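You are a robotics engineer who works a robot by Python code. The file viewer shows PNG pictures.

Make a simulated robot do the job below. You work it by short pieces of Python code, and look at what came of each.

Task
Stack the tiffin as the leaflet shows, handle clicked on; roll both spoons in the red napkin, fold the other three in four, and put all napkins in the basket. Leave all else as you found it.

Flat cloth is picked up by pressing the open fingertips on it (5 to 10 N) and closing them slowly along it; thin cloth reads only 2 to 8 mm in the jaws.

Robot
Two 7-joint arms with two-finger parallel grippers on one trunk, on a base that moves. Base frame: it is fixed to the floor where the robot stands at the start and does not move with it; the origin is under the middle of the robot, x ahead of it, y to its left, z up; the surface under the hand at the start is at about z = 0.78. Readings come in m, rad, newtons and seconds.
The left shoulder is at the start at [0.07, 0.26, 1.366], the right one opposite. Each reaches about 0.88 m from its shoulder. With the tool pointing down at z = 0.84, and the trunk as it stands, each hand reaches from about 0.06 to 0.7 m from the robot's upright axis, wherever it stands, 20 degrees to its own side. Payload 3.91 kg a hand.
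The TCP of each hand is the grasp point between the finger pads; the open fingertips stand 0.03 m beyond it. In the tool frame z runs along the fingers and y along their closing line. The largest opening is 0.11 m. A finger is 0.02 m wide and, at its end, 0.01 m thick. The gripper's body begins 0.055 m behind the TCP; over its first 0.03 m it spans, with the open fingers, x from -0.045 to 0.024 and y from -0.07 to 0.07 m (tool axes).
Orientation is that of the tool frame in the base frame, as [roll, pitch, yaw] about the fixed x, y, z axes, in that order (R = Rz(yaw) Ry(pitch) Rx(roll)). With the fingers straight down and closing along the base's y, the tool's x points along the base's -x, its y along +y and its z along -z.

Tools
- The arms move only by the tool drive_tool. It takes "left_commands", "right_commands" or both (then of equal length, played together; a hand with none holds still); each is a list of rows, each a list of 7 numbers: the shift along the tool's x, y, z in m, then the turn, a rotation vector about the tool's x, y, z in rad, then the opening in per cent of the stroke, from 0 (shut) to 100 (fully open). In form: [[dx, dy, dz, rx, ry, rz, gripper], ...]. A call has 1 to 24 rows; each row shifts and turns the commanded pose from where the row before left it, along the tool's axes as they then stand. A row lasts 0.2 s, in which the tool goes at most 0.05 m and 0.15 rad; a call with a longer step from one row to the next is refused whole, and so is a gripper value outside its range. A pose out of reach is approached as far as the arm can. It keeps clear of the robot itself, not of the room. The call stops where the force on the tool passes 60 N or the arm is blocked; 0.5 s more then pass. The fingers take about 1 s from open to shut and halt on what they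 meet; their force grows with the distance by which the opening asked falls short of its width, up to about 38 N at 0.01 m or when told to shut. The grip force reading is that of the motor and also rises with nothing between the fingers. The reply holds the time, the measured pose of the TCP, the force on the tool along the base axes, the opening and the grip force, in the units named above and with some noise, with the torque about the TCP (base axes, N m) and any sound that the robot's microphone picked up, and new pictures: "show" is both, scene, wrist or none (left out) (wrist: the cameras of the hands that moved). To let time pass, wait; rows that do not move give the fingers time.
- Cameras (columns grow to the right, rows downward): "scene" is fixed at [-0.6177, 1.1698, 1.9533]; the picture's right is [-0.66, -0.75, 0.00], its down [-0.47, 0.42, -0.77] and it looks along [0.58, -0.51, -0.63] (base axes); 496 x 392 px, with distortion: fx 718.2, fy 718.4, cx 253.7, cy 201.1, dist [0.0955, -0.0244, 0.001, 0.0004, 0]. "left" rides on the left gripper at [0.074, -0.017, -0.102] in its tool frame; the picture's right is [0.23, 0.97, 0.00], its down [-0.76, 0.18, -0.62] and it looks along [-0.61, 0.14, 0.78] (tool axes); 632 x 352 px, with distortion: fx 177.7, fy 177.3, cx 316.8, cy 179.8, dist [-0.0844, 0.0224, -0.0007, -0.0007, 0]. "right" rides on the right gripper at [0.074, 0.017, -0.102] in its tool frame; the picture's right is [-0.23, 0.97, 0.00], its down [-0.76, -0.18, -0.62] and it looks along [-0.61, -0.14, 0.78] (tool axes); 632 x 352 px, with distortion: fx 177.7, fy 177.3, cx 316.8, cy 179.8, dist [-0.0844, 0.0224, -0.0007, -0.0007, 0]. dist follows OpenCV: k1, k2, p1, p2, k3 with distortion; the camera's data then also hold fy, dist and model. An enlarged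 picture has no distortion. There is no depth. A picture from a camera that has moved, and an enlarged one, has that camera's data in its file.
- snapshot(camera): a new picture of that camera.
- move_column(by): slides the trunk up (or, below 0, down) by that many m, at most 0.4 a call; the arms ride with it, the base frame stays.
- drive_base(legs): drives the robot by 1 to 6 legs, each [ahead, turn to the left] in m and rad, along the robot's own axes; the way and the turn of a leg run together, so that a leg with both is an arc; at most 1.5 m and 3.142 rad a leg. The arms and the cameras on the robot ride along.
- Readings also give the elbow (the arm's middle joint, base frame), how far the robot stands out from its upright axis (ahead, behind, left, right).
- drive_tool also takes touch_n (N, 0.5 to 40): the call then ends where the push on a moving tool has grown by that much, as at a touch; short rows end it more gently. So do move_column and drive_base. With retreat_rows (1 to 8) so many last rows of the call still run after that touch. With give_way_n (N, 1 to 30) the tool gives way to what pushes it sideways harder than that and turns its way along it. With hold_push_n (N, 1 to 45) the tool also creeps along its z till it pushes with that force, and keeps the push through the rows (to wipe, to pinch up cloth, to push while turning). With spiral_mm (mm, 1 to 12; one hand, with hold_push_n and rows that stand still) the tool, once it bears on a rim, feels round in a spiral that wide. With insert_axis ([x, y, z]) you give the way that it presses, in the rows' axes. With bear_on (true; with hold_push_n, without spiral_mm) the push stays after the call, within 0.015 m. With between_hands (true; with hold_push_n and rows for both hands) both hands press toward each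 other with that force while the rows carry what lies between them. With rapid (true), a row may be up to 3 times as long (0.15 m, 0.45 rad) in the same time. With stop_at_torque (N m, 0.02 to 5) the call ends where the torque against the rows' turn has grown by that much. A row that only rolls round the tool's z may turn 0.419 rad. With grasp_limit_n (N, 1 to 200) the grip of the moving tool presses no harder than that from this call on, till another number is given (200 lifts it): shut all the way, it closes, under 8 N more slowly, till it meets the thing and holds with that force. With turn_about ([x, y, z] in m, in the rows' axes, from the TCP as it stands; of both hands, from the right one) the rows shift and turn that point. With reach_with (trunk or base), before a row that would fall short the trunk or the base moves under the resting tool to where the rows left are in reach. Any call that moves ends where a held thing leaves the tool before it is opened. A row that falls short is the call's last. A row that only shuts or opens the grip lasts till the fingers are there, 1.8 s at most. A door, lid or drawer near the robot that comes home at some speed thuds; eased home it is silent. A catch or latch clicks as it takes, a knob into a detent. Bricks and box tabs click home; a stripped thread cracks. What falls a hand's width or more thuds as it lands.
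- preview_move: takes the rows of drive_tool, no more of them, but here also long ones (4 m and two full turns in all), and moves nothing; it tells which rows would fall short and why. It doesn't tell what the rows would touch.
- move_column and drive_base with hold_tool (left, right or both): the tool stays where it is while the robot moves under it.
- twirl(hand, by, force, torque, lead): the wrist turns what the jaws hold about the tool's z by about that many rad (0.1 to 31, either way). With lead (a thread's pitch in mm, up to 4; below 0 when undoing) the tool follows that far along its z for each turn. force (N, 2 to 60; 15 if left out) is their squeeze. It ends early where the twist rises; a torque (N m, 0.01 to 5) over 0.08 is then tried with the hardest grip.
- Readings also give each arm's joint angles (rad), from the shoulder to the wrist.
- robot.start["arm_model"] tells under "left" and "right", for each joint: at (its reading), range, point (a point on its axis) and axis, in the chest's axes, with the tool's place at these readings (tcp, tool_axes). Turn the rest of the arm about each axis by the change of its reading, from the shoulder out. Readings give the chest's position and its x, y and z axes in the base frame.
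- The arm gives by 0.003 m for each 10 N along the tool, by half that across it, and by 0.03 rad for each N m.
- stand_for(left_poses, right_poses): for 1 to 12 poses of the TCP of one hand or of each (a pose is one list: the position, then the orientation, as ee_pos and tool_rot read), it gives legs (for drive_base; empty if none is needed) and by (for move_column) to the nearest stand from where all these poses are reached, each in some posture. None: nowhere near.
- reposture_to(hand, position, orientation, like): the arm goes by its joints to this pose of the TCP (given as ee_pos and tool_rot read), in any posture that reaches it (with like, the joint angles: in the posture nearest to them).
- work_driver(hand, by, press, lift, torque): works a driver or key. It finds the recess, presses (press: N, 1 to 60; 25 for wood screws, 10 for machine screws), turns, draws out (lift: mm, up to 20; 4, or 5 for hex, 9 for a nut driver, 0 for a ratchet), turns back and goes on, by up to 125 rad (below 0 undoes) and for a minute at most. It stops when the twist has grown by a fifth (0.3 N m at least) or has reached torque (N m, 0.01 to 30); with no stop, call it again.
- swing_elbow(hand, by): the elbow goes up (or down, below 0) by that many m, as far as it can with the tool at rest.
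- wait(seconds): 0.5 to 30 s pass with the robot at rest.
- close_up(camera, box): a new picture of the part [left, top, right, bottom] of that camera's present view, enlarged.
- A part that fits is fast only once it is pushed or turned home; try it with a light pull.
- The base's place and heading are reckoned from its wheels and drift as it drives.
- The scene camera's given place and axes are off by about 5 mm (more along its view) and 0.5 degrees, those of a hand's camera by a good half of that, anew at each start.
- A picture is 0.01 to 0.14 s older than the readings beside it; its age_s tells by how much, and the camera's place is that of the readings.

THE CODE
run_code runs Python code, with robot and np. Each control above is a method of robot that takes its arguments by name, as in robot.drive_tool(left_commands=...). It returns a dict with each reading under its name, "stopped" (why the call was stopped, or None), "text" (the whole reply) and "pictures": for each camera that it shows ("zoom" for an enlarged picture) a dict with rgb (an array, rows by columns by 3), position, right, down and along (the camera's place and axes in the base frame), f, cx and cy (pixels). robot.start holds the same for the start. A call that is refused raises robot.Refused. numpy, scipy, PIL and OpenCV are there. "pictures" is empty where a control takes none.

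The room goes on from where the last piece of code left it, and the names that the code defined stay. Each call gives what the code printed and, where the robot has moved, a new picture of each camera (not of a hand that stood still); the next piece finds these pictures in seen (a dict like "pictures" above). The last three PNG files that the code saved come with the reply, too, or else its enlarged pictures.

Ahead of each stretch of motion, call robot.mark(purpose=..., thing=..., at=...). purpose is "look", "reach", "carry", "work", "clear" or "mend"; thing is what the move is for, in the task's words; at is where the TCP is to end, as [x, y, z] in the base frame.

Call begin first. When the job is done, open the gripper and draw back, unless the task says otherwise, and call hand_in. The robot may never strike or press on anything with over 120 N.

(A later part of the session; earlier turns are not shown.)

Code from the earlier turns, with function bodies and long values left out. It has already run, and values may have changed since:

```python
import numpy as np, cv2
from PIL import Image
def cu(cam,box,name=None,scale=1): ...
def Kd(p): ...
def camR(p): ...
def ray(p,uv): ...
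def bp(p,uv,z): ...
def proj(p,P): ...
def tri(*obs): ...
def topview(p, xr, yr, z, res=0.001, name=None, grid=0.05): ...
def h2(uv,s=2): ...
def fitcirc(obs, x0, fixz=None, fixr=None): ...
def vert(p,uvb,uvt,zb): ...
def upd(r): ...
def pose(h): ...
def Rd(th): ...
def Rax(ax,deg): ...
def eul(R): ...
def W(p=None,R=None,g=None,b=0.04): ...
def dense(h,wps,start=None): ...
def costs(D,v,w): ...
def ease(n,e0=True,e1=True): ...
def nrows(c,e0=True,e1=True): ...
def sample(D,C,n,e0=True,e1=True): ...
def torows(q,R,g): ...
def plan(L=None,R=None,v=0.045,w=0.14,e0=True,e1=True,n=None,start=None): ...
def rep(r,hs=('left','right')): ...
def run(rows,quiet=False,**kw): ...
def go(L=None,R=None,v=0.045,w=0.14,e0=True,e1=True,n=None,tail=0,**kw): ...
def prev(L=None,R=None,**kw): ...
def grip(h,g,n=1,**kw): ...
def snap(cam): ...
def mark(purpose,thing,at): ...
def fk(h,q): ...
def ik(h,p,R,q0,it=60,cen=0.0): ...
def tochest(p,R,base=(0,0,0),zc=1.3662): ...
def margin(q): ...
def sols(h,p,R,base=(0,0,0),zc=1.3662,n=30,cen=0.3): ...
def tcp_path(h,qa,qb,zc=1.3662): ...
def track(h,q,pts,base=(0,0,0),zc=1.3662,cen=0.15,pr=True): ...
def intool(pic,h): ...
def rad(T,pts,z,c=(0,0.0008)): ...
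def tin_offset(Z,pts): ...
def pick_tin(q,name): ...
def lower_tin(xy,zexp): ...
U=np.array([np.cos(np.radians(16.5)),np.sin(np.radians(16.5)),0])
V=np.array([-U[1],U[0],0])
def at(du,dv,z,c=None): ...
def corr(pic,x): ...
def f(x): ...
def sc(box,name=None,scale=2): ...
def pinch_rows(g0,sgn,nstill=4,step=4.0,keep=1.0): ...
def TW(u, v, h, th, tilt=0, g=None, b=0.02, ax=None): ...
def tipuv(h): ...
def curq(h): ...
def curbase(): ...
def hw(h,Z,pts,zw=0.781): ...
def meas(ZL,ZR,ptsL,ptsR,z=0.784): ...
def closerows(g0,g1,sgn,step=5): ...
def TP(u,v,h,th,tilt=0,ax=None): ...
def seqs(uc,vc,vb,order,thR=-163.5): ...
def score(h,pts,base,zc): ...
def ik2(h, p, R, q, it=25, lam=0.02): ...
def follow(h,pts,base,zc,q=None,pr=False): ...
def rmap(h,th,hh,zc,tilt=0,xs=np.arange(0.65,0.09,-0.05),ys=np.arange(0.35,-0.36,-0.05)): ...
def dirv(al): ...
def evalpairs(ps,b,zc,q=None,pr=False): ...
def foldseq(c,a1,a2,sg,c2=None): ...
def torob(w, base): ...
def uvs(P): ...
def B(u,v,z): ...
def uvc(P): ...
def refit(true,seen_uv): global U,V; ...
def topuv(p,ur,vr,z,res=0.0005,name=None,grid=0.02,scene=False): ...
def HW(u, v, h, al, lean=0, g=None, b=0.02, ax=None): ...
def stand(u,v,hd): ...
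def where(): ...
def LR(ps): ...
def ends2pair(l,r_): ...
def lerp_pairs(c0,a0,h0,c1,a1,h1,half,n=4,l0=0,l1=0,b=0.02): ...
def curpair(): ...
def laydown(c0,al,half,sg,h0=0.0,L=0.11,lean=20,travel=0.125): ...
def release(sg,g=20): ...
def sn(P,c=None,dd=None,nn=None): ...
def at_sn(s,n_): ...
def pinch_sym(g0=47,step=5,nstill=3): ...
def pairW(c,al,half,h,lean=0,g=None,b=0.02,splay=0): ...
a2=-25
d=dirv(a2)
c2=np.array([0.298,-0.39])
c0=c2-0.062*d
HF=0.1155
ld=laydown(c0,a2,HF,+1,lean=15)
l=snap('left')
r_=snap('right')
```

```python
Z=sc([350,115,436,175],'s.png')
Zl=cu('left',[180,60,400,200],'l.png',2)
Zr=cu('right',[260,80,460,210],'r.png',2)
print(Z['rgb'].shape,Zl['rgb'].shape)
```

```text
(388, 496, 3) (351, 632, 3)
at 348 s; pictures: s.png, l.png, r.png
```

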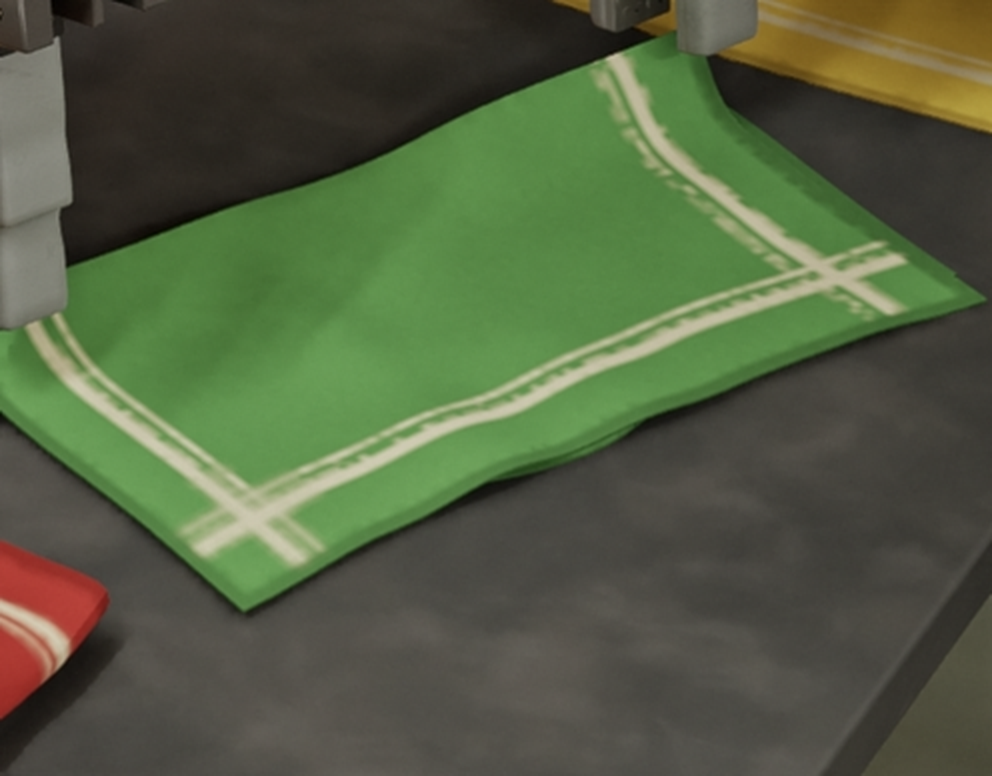

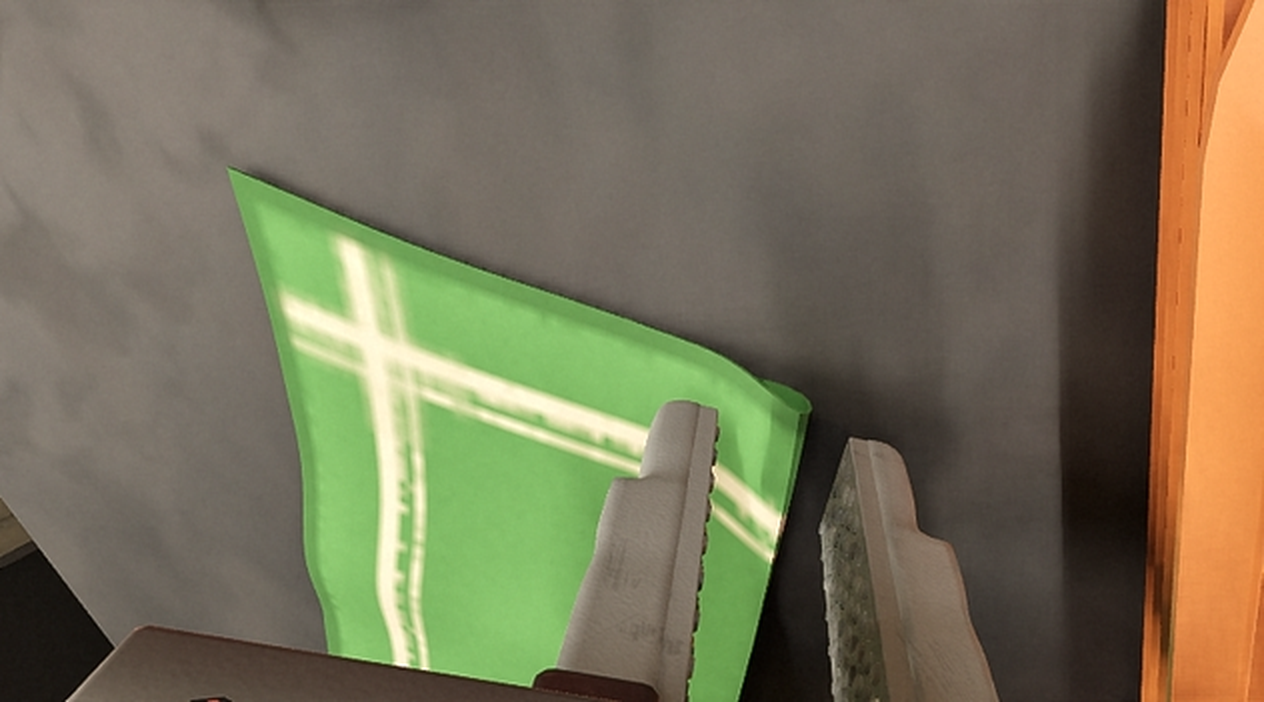

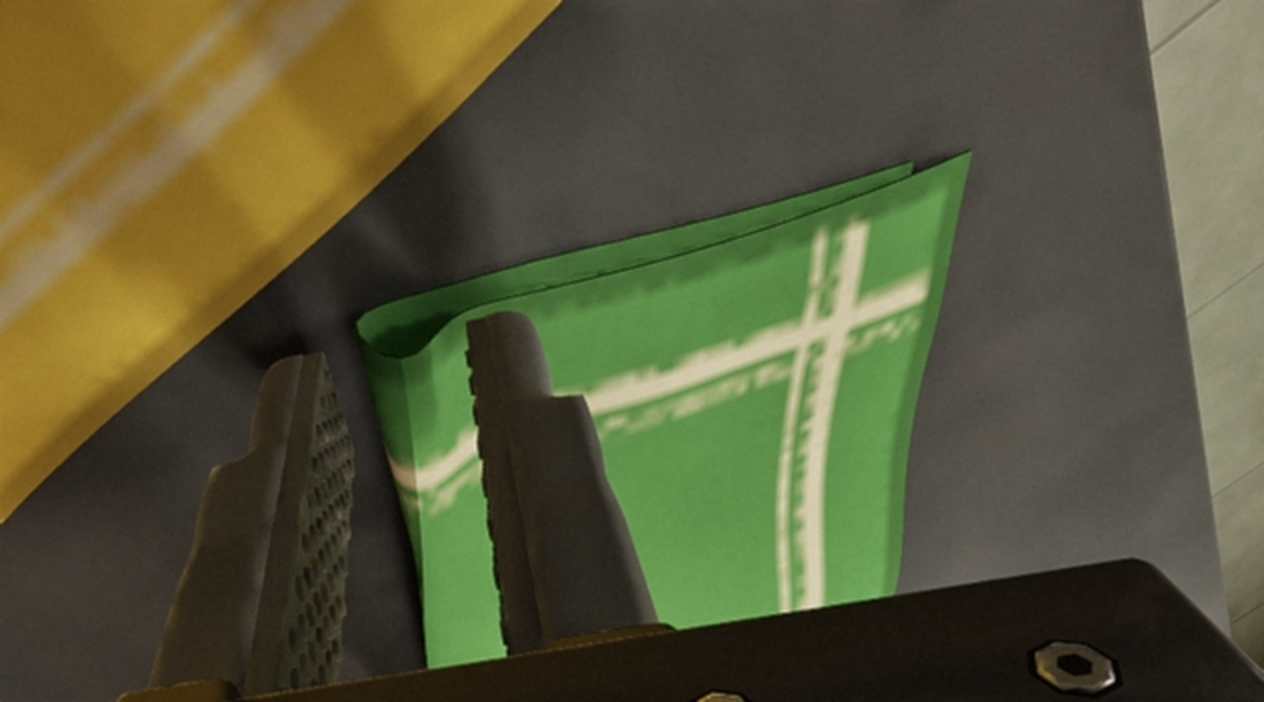

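```python
n_=np.array([-d[1],d[0]])
def dn(p): p=np.atleast_2d(p)[:,:2]-c0; return np.c_[p@d,p@n_].round(4)
print('R',dn(hw('right',Zr,[(358,325),(480,308),(913,162),(972,151),(910,450),(700,218)],0.782)))
print('L',dn(hw('left',Zl,[(810,405),(720,352),(229,167),(300,450),(305,560),(325,620)],0.782)))
print('S',dn(uvs(bp(Z,h2([(245,611),(986,299),(480,485),(550,470),(635,425),(800,355),(350,548),(350,168),(200,215)]),0.782))))
print(dn(tipuv('left')),dn(tipuv('right')))
```

```text
R [[ 0.1432 -0.1236]
 [ 0.1212 -0.1194]
 [ 0.0354 -0.1198]
 [ 0.0229 -0.1182]
 [ 0.0265 -0.0517]
 [ 0.0783 -0.1225]]
L [[0.1401 0.1234]
 [0.1212 0.1276]
 [0.0197 0.1317]
 [0.0271 0.0722]
 [0.0242 0.0384]
 [0.0278 0.0193]]
S [[ 0.0186  0.1302]
 [ 0.0203 -0.1151]
 [ 0.0277  0.0474]
 [ 0.0233  0.0287]
 [ 0.0265 -0.0022]
 [ 0.0271 -0.058 ]
 [ 0.0247  0.0918]
 [ 0.1533 -0.0199]
 [ 0.1573  0.027 ]]
[[0.1385 0.1153]] [[ 0.1395 -0.1161]]
at 348 s; pictures: none, as the robot has not moved
```

```python
p1=pairW(c0+0.130*d,a2,0.100,0.0065,8)
mark('work','green napkin',p1[0]['p'])
r=go(**LR([p1]),v=0.012,tail=1)
dx=0.018; s8,c8=np.sin(np.radians(8)),np.cos(np.radians(8))
def wipe_rows(dx,n,lean,g,nstill=3):
    s,c=np.sin(np.radians(lean)),np.cos(np.radians(lean))
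    return {'left':[[0,0,0,0,0,0,g]]*nstill+[[0,dx/n*c,-dx/n*s,0,0,0,g]]*n,'right':[[0,0,0,0,0,0,g]]*nstill+[[0,-dx/n*c,-dx/n*s,0,0,0,g]]*n}
pl,Rl=pose('left'); print(Rl@np.array([0,c8,-s8]), d[0]*U+d[1]*V)
pl,Rl=pose('right'); print(Rl@np.array([0,-c8,-s8]))
Zl=cu('left',[180,60,400,200],'l.png',2)
Zr=cu('right',[260,80,460,210],'r.png',2)
```

```text
t 349.5 stopped: None
  left [ 0.4626 -0.2001  0.8163] th 83.1 zax [-0.14   0.022 -0.99 ] F [-0.3, 0.6, -0.1] M [-0.07, -0.04, 0.02] w 0.022 gf 0.0 q [1.201, -0.112, -2.122, 0.965, -1.077, 0.038, 0.592] el [0.338, -0.105, 1.217]
  right [ 0.4371 -0.3985  0.8164] th -97.4 zax [-0.136  0.016 -0.991] F [0.2, 0.0, -0.2] M [0.0, 0.02, 0.0] w 0.0216 gf 0.0 q [1.203, 0.246, -2.15, 1.651, -0.869, -0.278, 1.946] el [0.568, -0.57, 1.216]
  TEXT: left joints allow a turn about the tool's z of: [3.84, -3.84] | right joints allow a turn about the tool's z of: [1.222, -5.061]
[ 0.9927 -0.1205 -0.003 ] [ 0.9922 -0.1249  0.    ]
[ 0.9917 -0.1288  0.002 ]
at 349 s; pictures: scene, right, left, l.png, r.png
```

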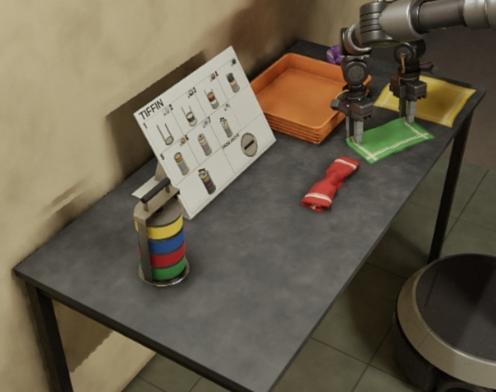

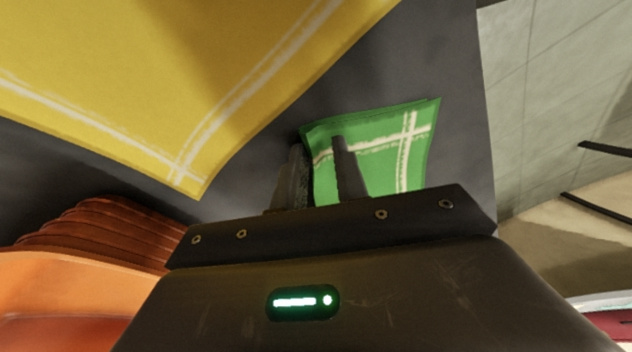

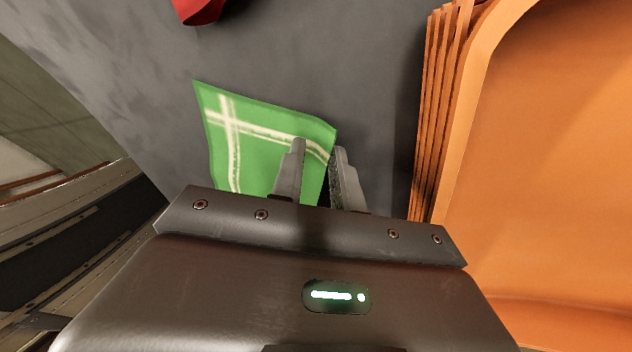

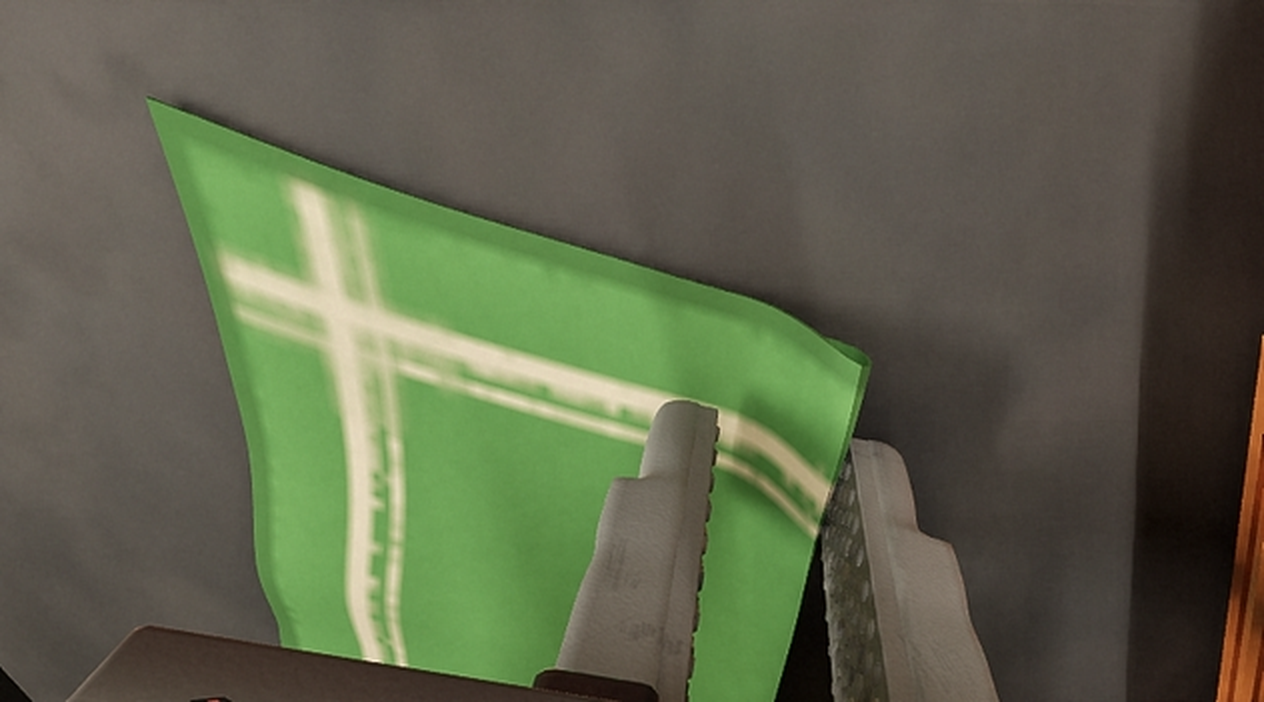

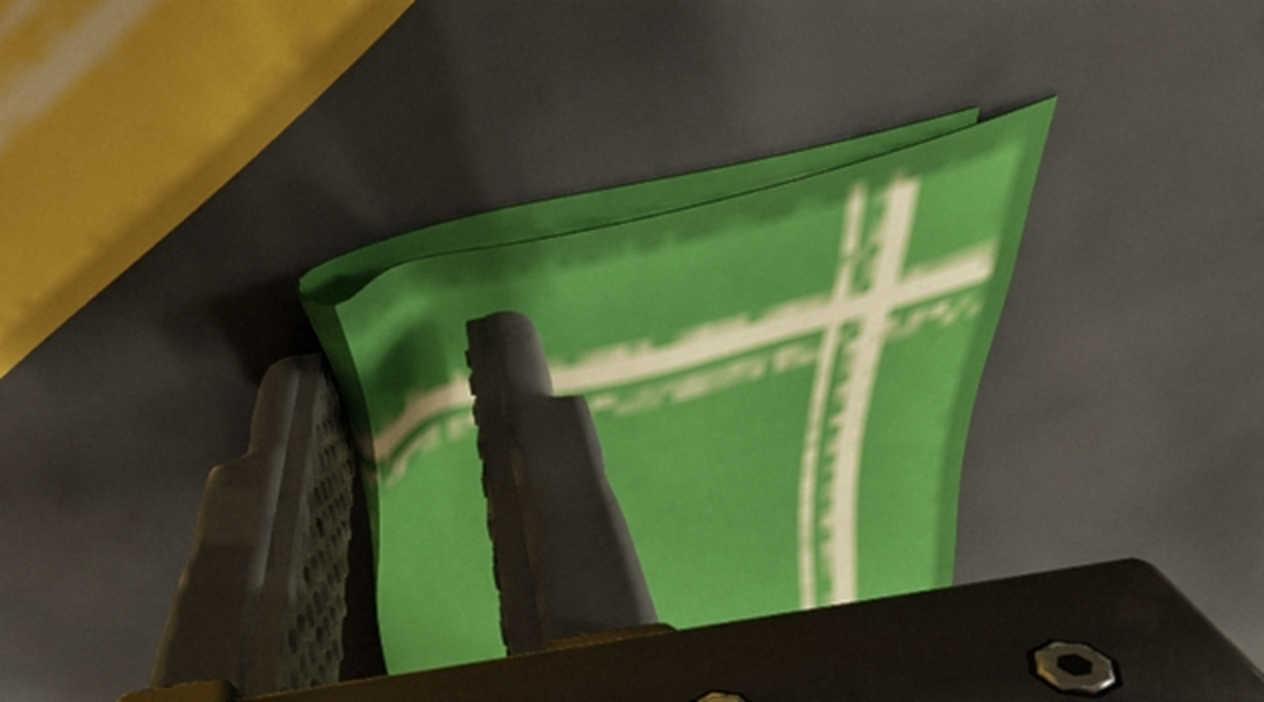

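```python
r=run(wipe_rows(0.018,4,8,20,3),hold_push_n=2)
print(tipuv('left'),tipuv('right'))
Z=sc([350,115,436,175],'s.png')
Zl=cu('left',[180,60,400,200],'l.png',2)
Zr=cu('right',[260,80,480,210],'r.png',2)
```

```text
t 351.4 stopped: None
  left [ 0.4783 -0.2026  0.8127] th 83.1 zax [-0.144  0.023 -0.989] F [-3.3, 1.2, 3.6] M [-0.05, -0.01, -0.01] w 0.0216 gf 0.0 q [1.183, -0.176, -2.152, 0.812, -1.075, 0.112, 0.525] el [0.341, -0.129, 1.212]
  right [ 0.4532 -0.4005  0.8127] th -97.3 zax [-0.138  0.018 -0.99 ] F [-2.9, 0.0, 2.7] M [0.04, 0.07, -0.02] w 0.0212 gf 0.1 q [1.204, 0.26, -2.149, 1.604, -0.857, -0.241, 1.894] el [0.57, -0.575, 1.217]
  TEXT: left joints allow a turn about the tool's z of: [3.84, -4.189] | right joints allow a turn about the tool's z of: [1.222, -5.061]
[ 0.4162 -0.3349  0.003 ] [ 0.3318 -0.5158  0.003 ]
at 351 s; pictures: scene, right, left, s.png, l.png, r.png
```

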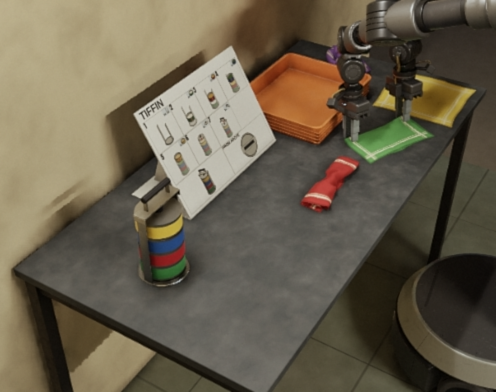

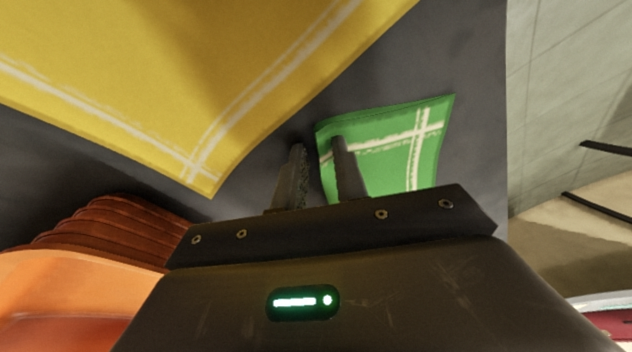

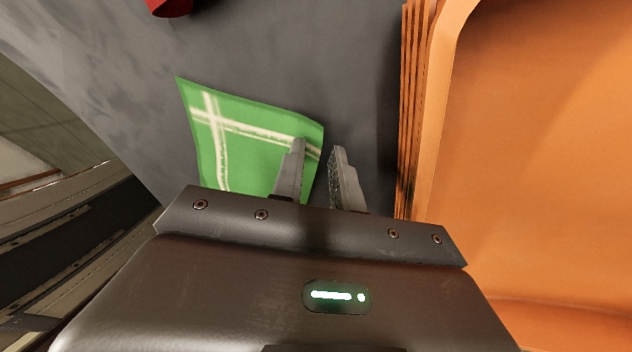

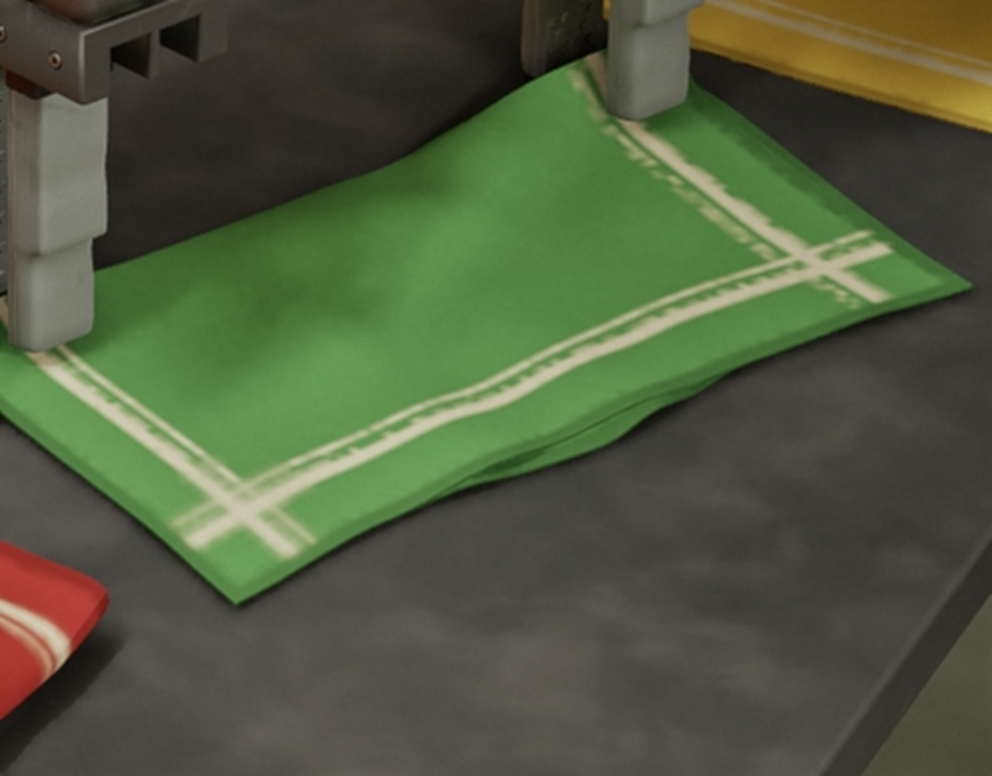

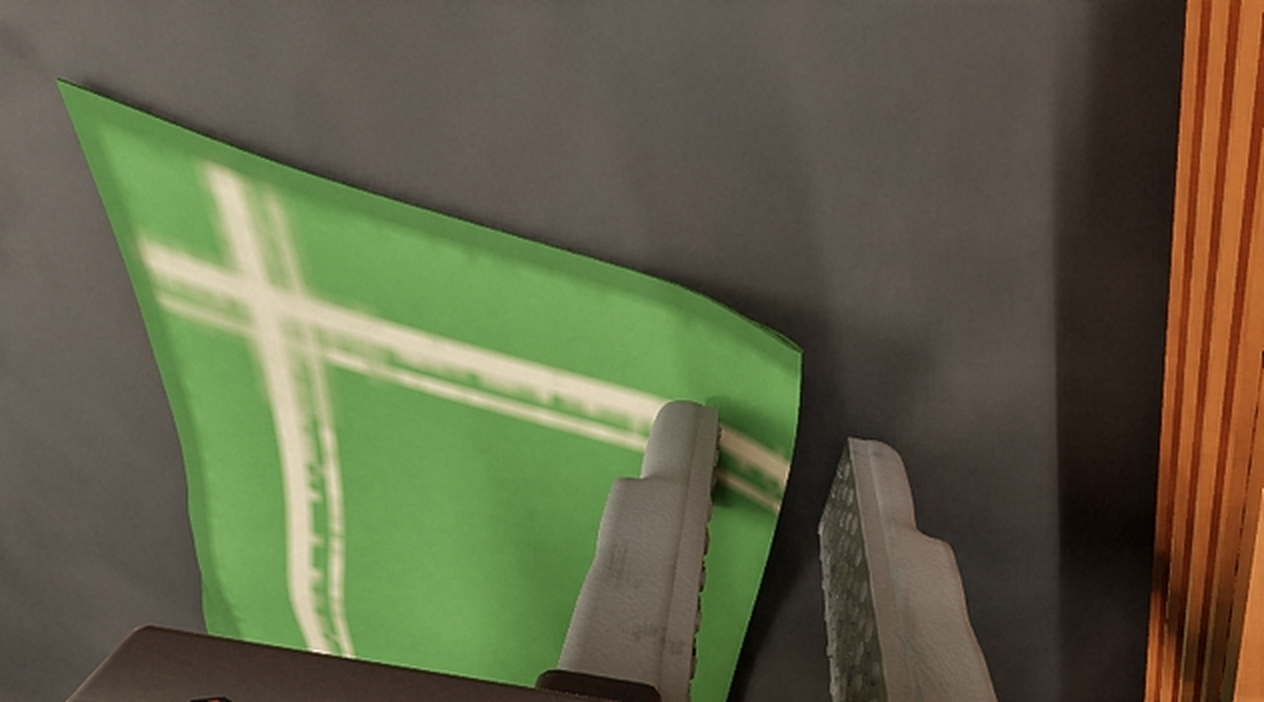

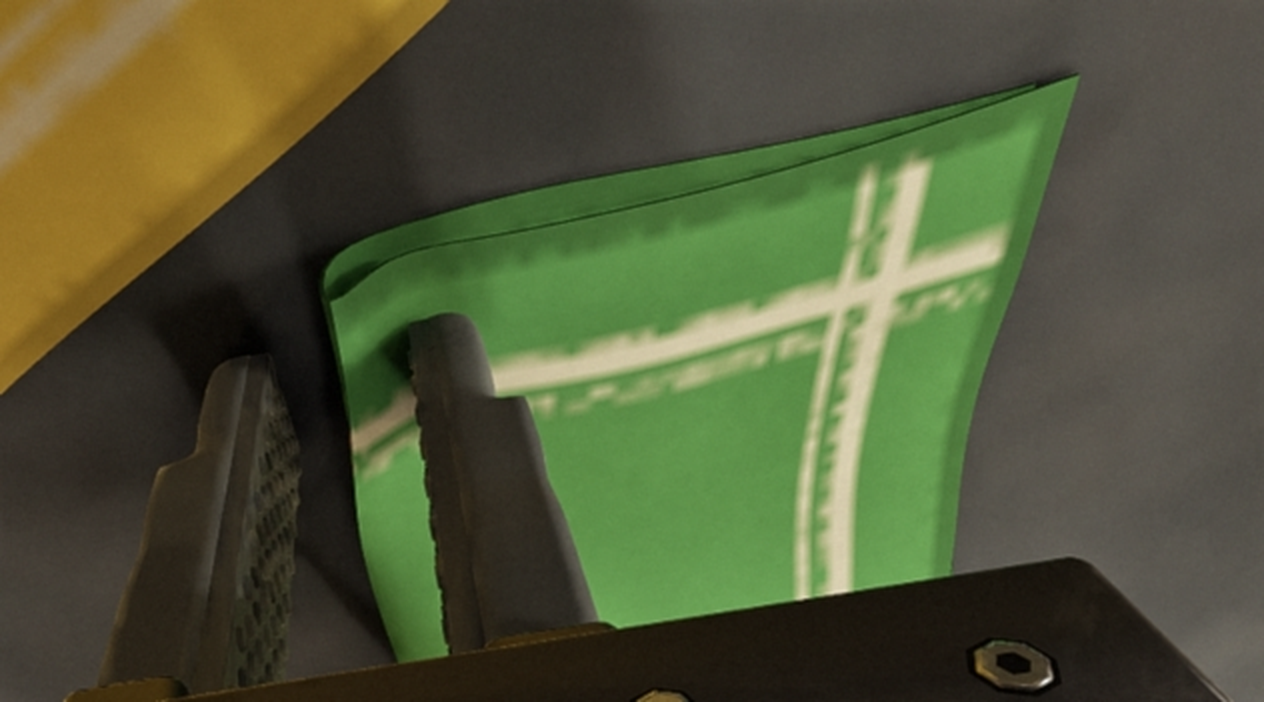

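```python
r=run(wipe_rows(0.010,3,8,20,0),hold_push_n=2)
print(tipuv('left'),tipuv('right'))
Z=sc([350,115,436,175],'s.png')
Zl=cu('left',[160,50,400,200],'l.png',2)
Zr=cu('right',[260,80,480,210],'r.png',2)
```

```text
t 352.4 stopped: None
  left [ 0.4886 -0.2033  0.8127] th 83.1 zax [-0.142  0.022 -0.99 ] F [-2.2, 1.4, 2.3] M [-0.06, -0.04, 0.01] w 0.0216 gf 0.1 q [1.173, -0.215, -2.175, 0.719, -1.073, 0.159, 0.49] el [0.343, -0.144, 1.209]
  right [ 0.4617 -0.4015  0.8127] th -97.3 zax [-0.14   0.018 -0.99 ] F [-5.5, -0.1, 5.3] M [0.04, 0.11, -0.02] w 0.0209 gf 0.0 q [1.208, 0.269, -2.147, 1.585, -0.853, -0.22, 1.869] el [0.571, -0.578, 1.219]
  TEXT: left joints allow a turn about the tool's z of: [3.84, -4.189] | right joints allow a turn about the tool's z of: [1.396, -5.061]
[ 0.4258 -0.3388  0.003 ] [ 0.3396 -0.5194  0.003 ]
at 352 s; pictures: scene, right, left, s.png, l.png, r.png
```

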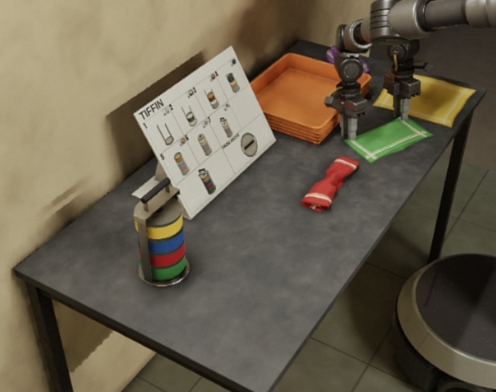

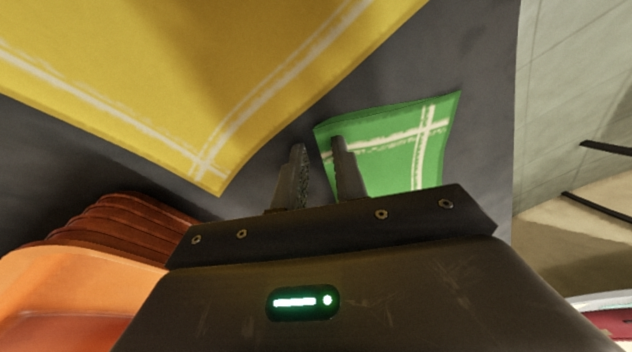

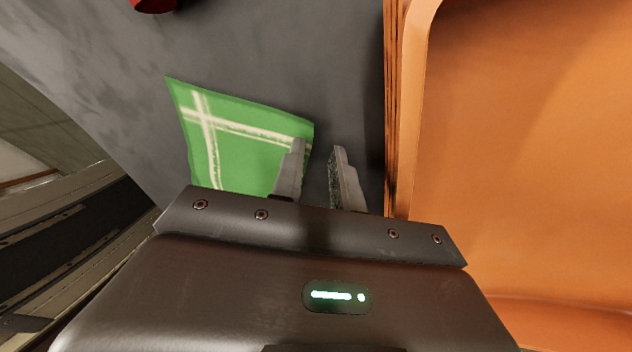

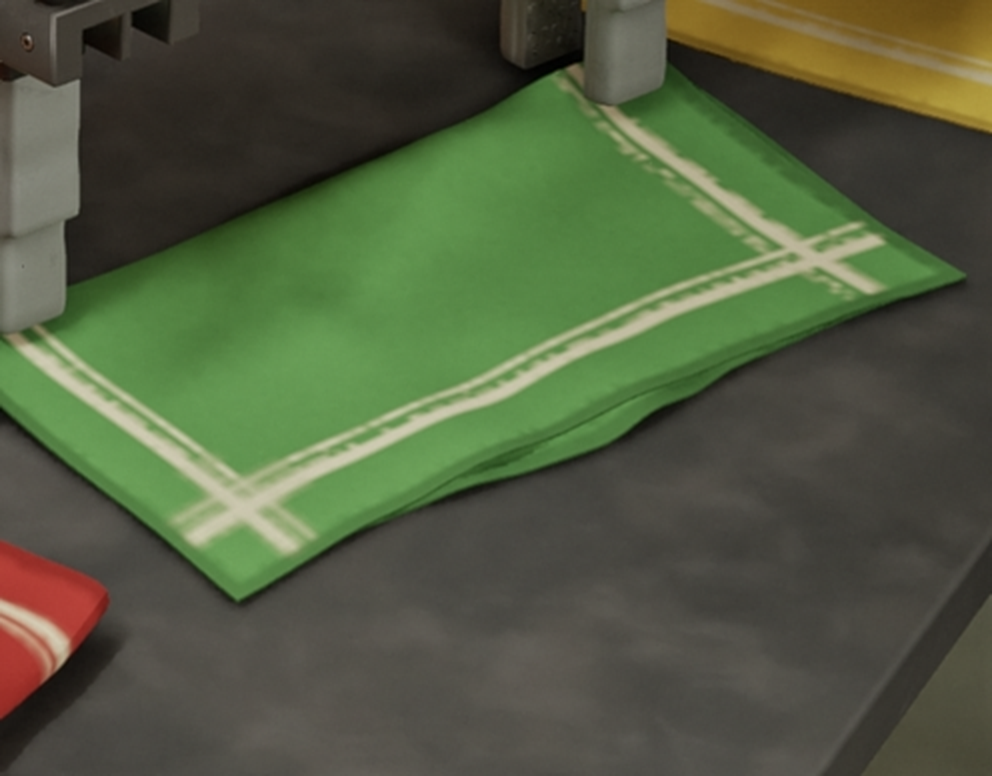

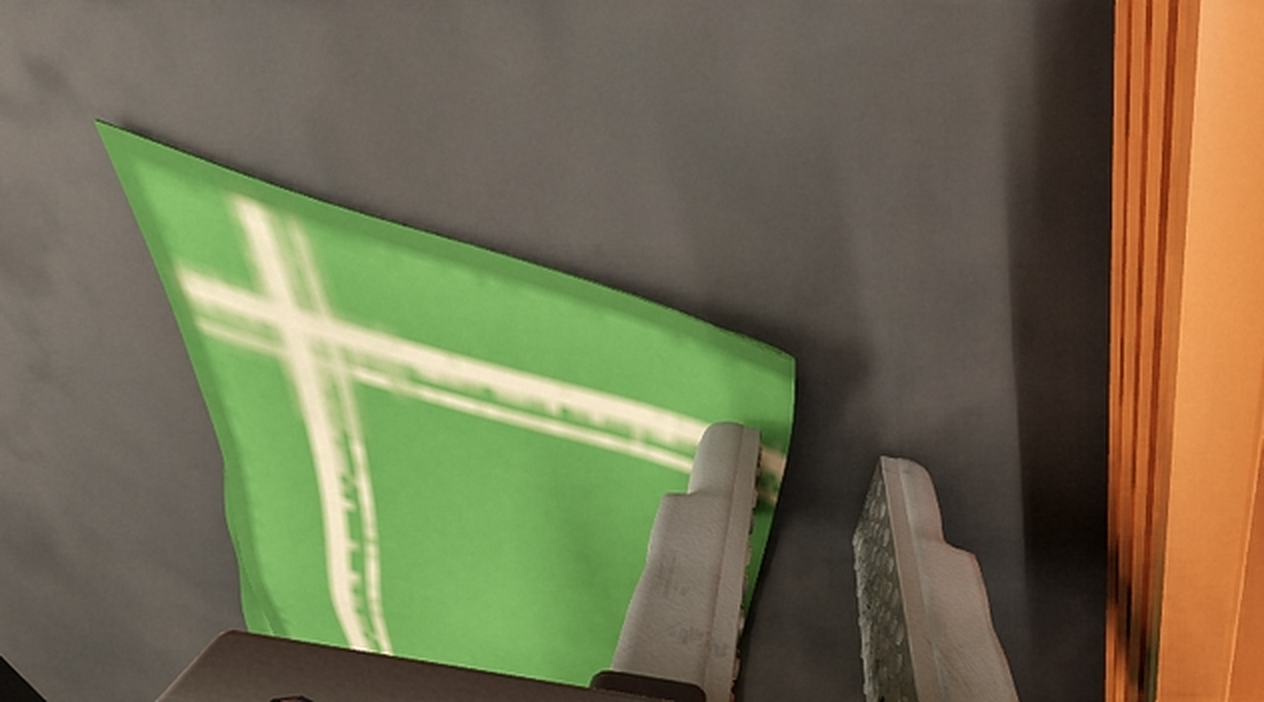

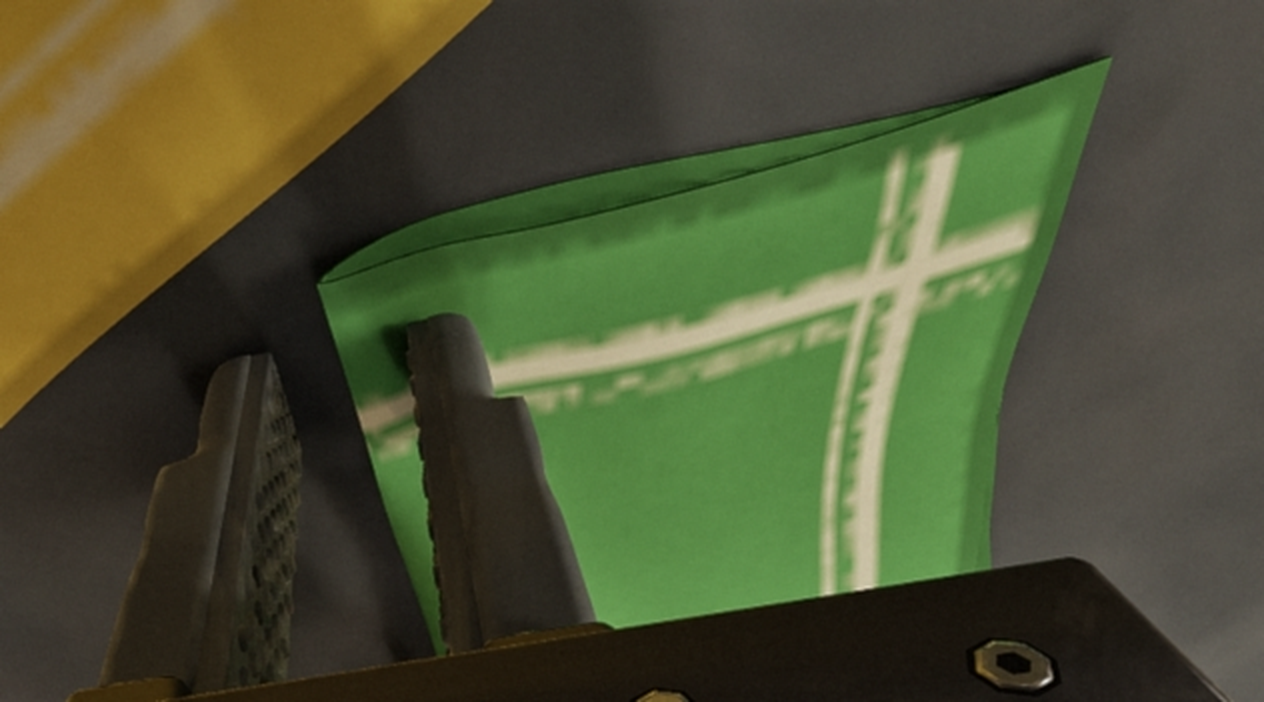

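```python
S=lambda pts,z=0.7815: dn(uvs(bp(Z,h2(pts),z)))
print('corners',S([(238,602),(967,275)]))
print('lower edge',S([(380,524),(470,487),(540,468),(612,442),(655,411),(700,391),(730,369),(800,340)]))
print('top edge',S([(380,522),(470,470),(540,440),(612,407),(655,388),(700,371),(730,360),(800,337)],0.783))
print('fold',S([(100,277),(200,231),(300,190),(400,148),(470,117),(540,78)],0.784))
print('Lh',dn(hw('left',Zl,[(96,120),(796,357),(226,460),(242,600)],0.782)))
print('Rh',dn(hw('right',Zr,[(1111,57),(318,285),(1000,410),(992,540),(700,158),(700,183)],0.782)))
```

```text
corners [[ 0.0228  0.1287]
 [ 0.0313 -0.1194]]
lower edge [[ 0.029   0.0785]
 [ 0.0289  0.0495]
 [ 0.0258  0.0296]
 [ 0.0246  0.0071]
 [ 0.0289 -0.0111]
 [ 0.0293 -0.0265]
 [ 0.0325 -0.0395]
 [ 0.0326 -0.0632]]
top edge [[ 0.0281  0.0795]
 [ 0.0329  0.0463]
 [ 0.0333  0.0231]
 [ 0.0344 -0.0016]
 [ 0.0349 -0.0163]
 [ 0.0344 -0.0309]
 [ 0.0339 -0.0406]
 [ 0.032  -0.0624]]
fold [[ 0.1468  0.069 ]
 [ 0.1493  0.034 ]
 [ 0.1501  0.    ]
 [ 0.1513 -0.0348]
 [ 0.1527 -0.06  ]
 [ 0.1571 -0.0881]]
Lh [[0.0248 0.1298]
 [0.1478 0.1244]
 [0.033  0.0677]
 [0.0278 0.0267]]
Rh [[ 0.0323 -0.1198]
 [ 0.1559 -0.1193]
 [ 0.0354 -0.0585]
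 [ 0.0293 -0.0237]
 [ 0.0954 -0.1221]
 [ 0.0953 -0.1183]]
at 352 s; pictures: none, as the robot has not moved
```

```python
def P(dd,nn): return c0+dd*d+nn*n_
def pairs_path(keys,n=3,g=None):
    out=[]
    for k0,k1 in zip(keys[:-1],keys[1:]):
        for s in np.linspace(0,1,n+1)[1:]:
            c=np.array(k0[0])*(1-s)+np.array(k1[0])*s
            a,hf,h,ln=[k0[i]*(1-s)+k1[i]*s for i in range(1,5)]
            out.append(pairW(c,a,hf,h,ln,g))
    return out
nm=0.005
cc,aa,hh=curpair(); print(dn(cc),aa,hh)
ps=[pairW(cc+0.002*d,a2,hh,0.03,6,b=0.012)]+pairs_path([(cc,a2,hh,0.04,6),(P(0.0725,nm),65,0.0585,0.035,0)],4,47)
Ls=[p[0] for p in ps]+[HW(*P(0.014,nm),0.02,155,g=47)]
Rs=[p[1] for p in ps]+[HW(*P(0.130,nm),0.004,-25,g=47)]
rr=prev(L=Ls,R=Rs,v=0.04)
```

```text
[[0.1553 0.0004]] -25.52554078410744 0.1000685918333336
15 rows; right hand would fall short: row 14 (row 14: the arm would meet the other arm; short by 0.018 m and 0.035 rad; another posture of the arm reaches the last pose; with reach_with the robot looks for a place from which the rows are in reach)
at 352 s; pictures: scene
```

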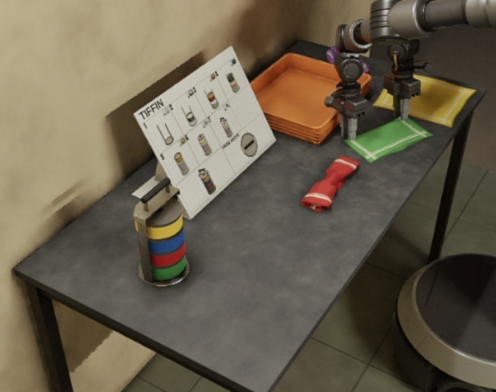

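```python
ps=[pairW(cc+0.002*d,a2,hh,0.03,6,b=0.012)]+pairs_path([(cc,a2,hh,0.04,6),(P(0.068,nm),65,0.064,0.035,0)],4,47)
Ls=[p[0] for p in ps]+[HW(*P(0.005,nm),0.010,155,g=47)]
Rs=[p[1] for p in ps]+[HW(*P(0.130,nm),0.004,-25,g=47)]
rr=prev(L=Ls,R=Rs,v=0.04)
for dl,dr in [(0.033,0.143),(0.030,0.143),(0.028,0.143)]:
    Ls2=Ls+[HW(*P(dl,nm),0.002,155,g=47)]; Rs2=Rs+[HW(*P(dr,nm),0.002,-25,g=47)]
    rr=prev(L=Ls2,R=Rs2,v=0.04)
```

```text
15 rows; every row is in reach
15 rows; every row is in reach
15 rows; every row is in reach
15 rows; every row is in reach
at 352 s; pictures: scene
```

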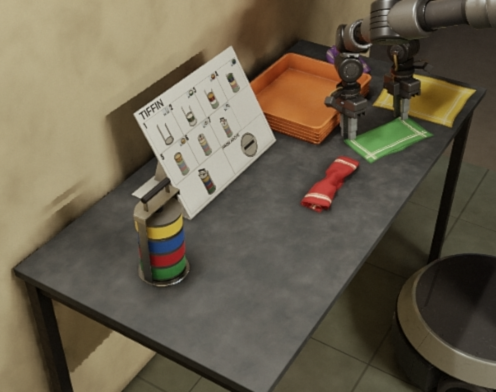

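```python
mark('reach','green napkin',Rs[-1]['p'])
r=go(L=Ls,R=Rs,v=0.04)
print(dn(tipuv('left')),dn(tipuv('right')),tipuv('right'))
Z=sc([340,105,440,180],'s.png')
Zl=cu('left',[160,60,480,240],'l.png',2)
Zr=cu('right',[160,60,480,240],'r.png',2)
```

```text
t 356.1 stopped: None
  left [ 0.323  -0.278   0.8188] th 172.7 zax [ 0.005 -0.004 -1.   ] F [-0.1, 0.4, 0.3] M [-0.03, -0.02, 0.0] w 0.0522 gf 0.0 q [0.92, 0.113, -1.778, 1.649, -1.33, -0.67, 2.505] el [0.263, -0.052, 1.131]
  right [ 0.4493 -0.2946  0.8125] th -7.1 zax [ 0.003 -0.002 -1.   ] F [0.2, -0.1, -0.1] M [0.0, 0.01, -0.01] w 0.0518 gf 0.1 q [1.223, -0.059, -2.185, 1.339, -0.927, -0.215, 0.45] el [0.522, -0.465, 1.222]
  TEXT: left joints allow a turn about the tool's z of: [0.175, -0.524] | right joints allow a turn about the tool's z of: [2.967, -3.665]
[[0.0057 0.0054]] [[0.133  0.0048]] [ 0.3644 -0.4157  0.0025]
at 356 s; pictures: scene, right, left, s.png, l.png, r.png
```

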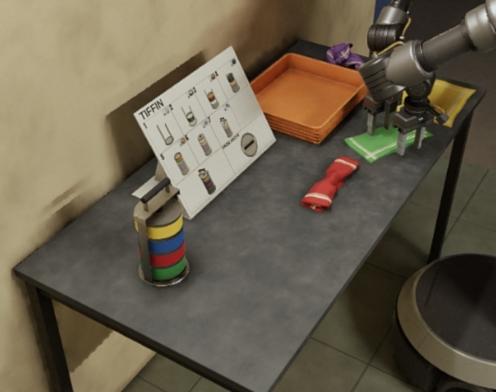

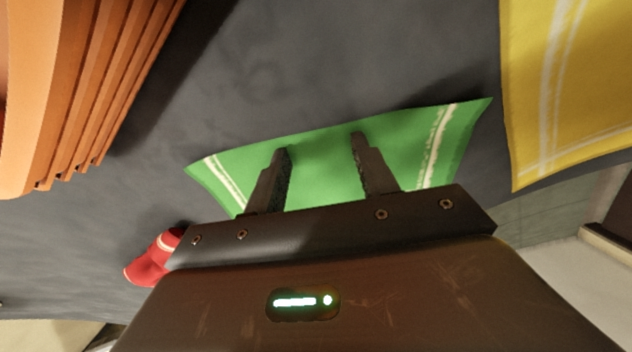

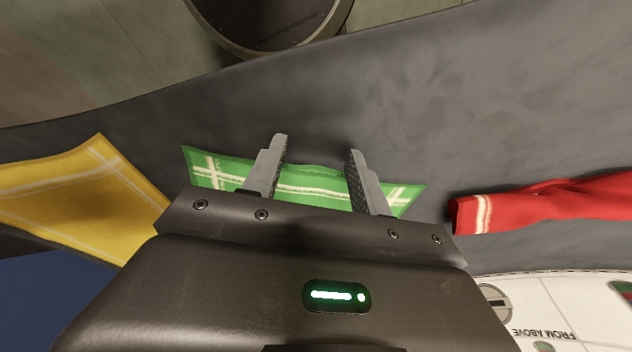

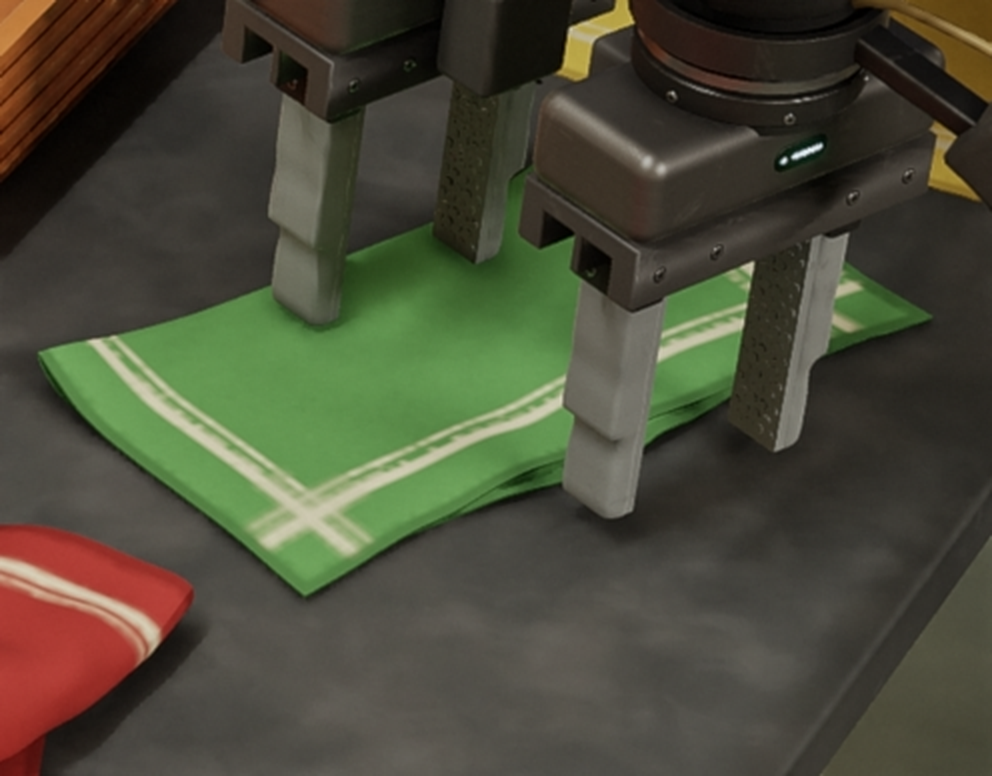

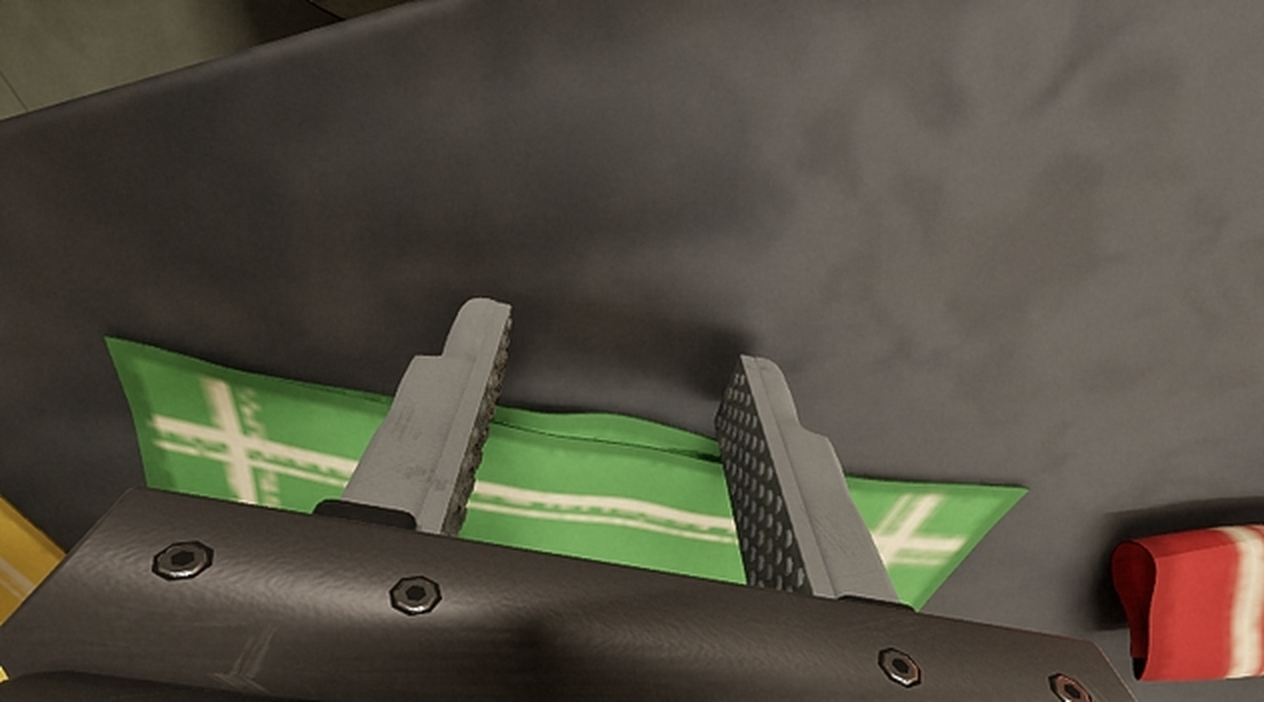

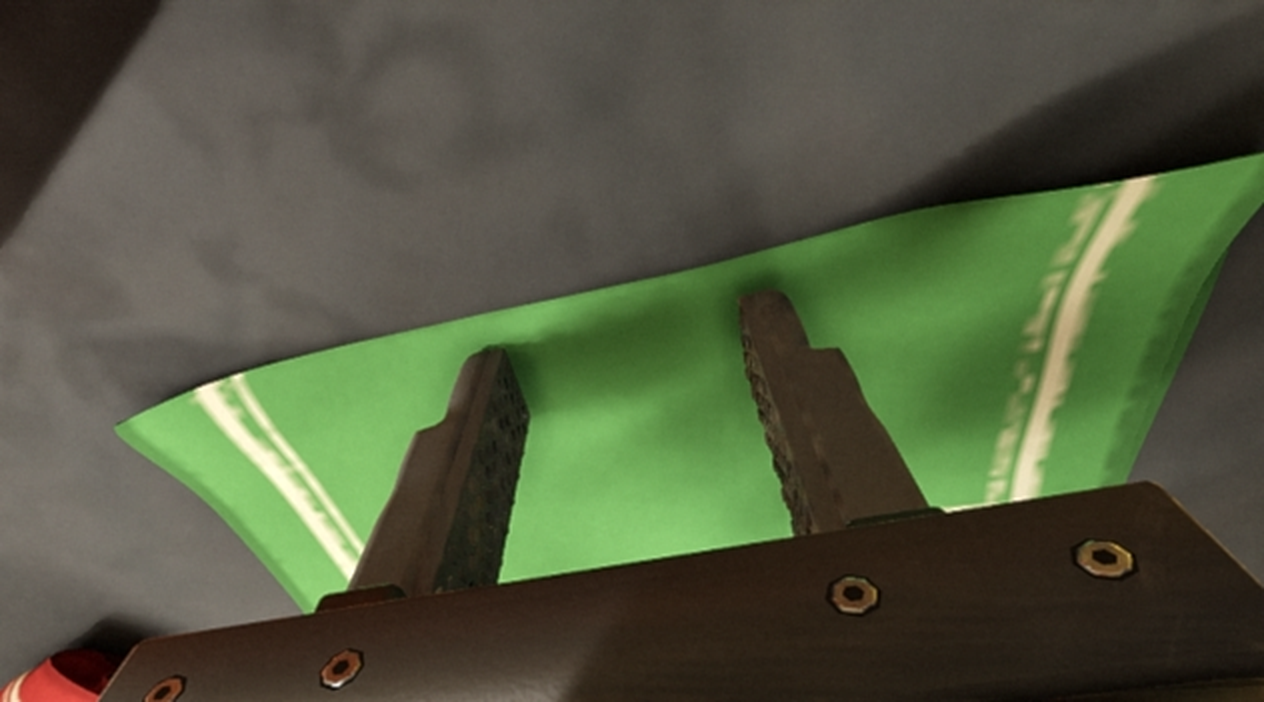

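```python
mark('work','green napkin',B(*P(0.145,nm),0.81))
r=run({'right':[[0,0,0,0,0,0,47]]*3+[[0.003,0,0,0,0,0,47]]*4},hold_push_n=4)
print(dn(tipuv('right')),tipuv('right'))
Z=sc([340,105,440,180],'s.png')
Zl=cu('left',[160,60,480,240],'l.png',2)
Zr=cu('right',[160,60,480,240],'r.png',2)
```

```text
t 358.0 stopped: None
  right [ 0.4604 -0.2959  0.8114] th -7.1 zax [ 0.003  0.    -1.   ] F [-1.2, 0.3, 5.1] M [0.0, 0.08, -0.01] w 0.0518 gf 0.1 q [1.225, -0.049, -2.187, 1.314, -0.915, -0.195, 0.419] el [0.525, -0.468, 1.222]
  TEXT: right joints allow a turn about the tool's z of: [3.142, -3.665]
[[0.1442 0.0049]] [ 0.3746 -0.4202  0.0014]
at 358 s; pictures: scene, right, s.png, l.png, r.png
```

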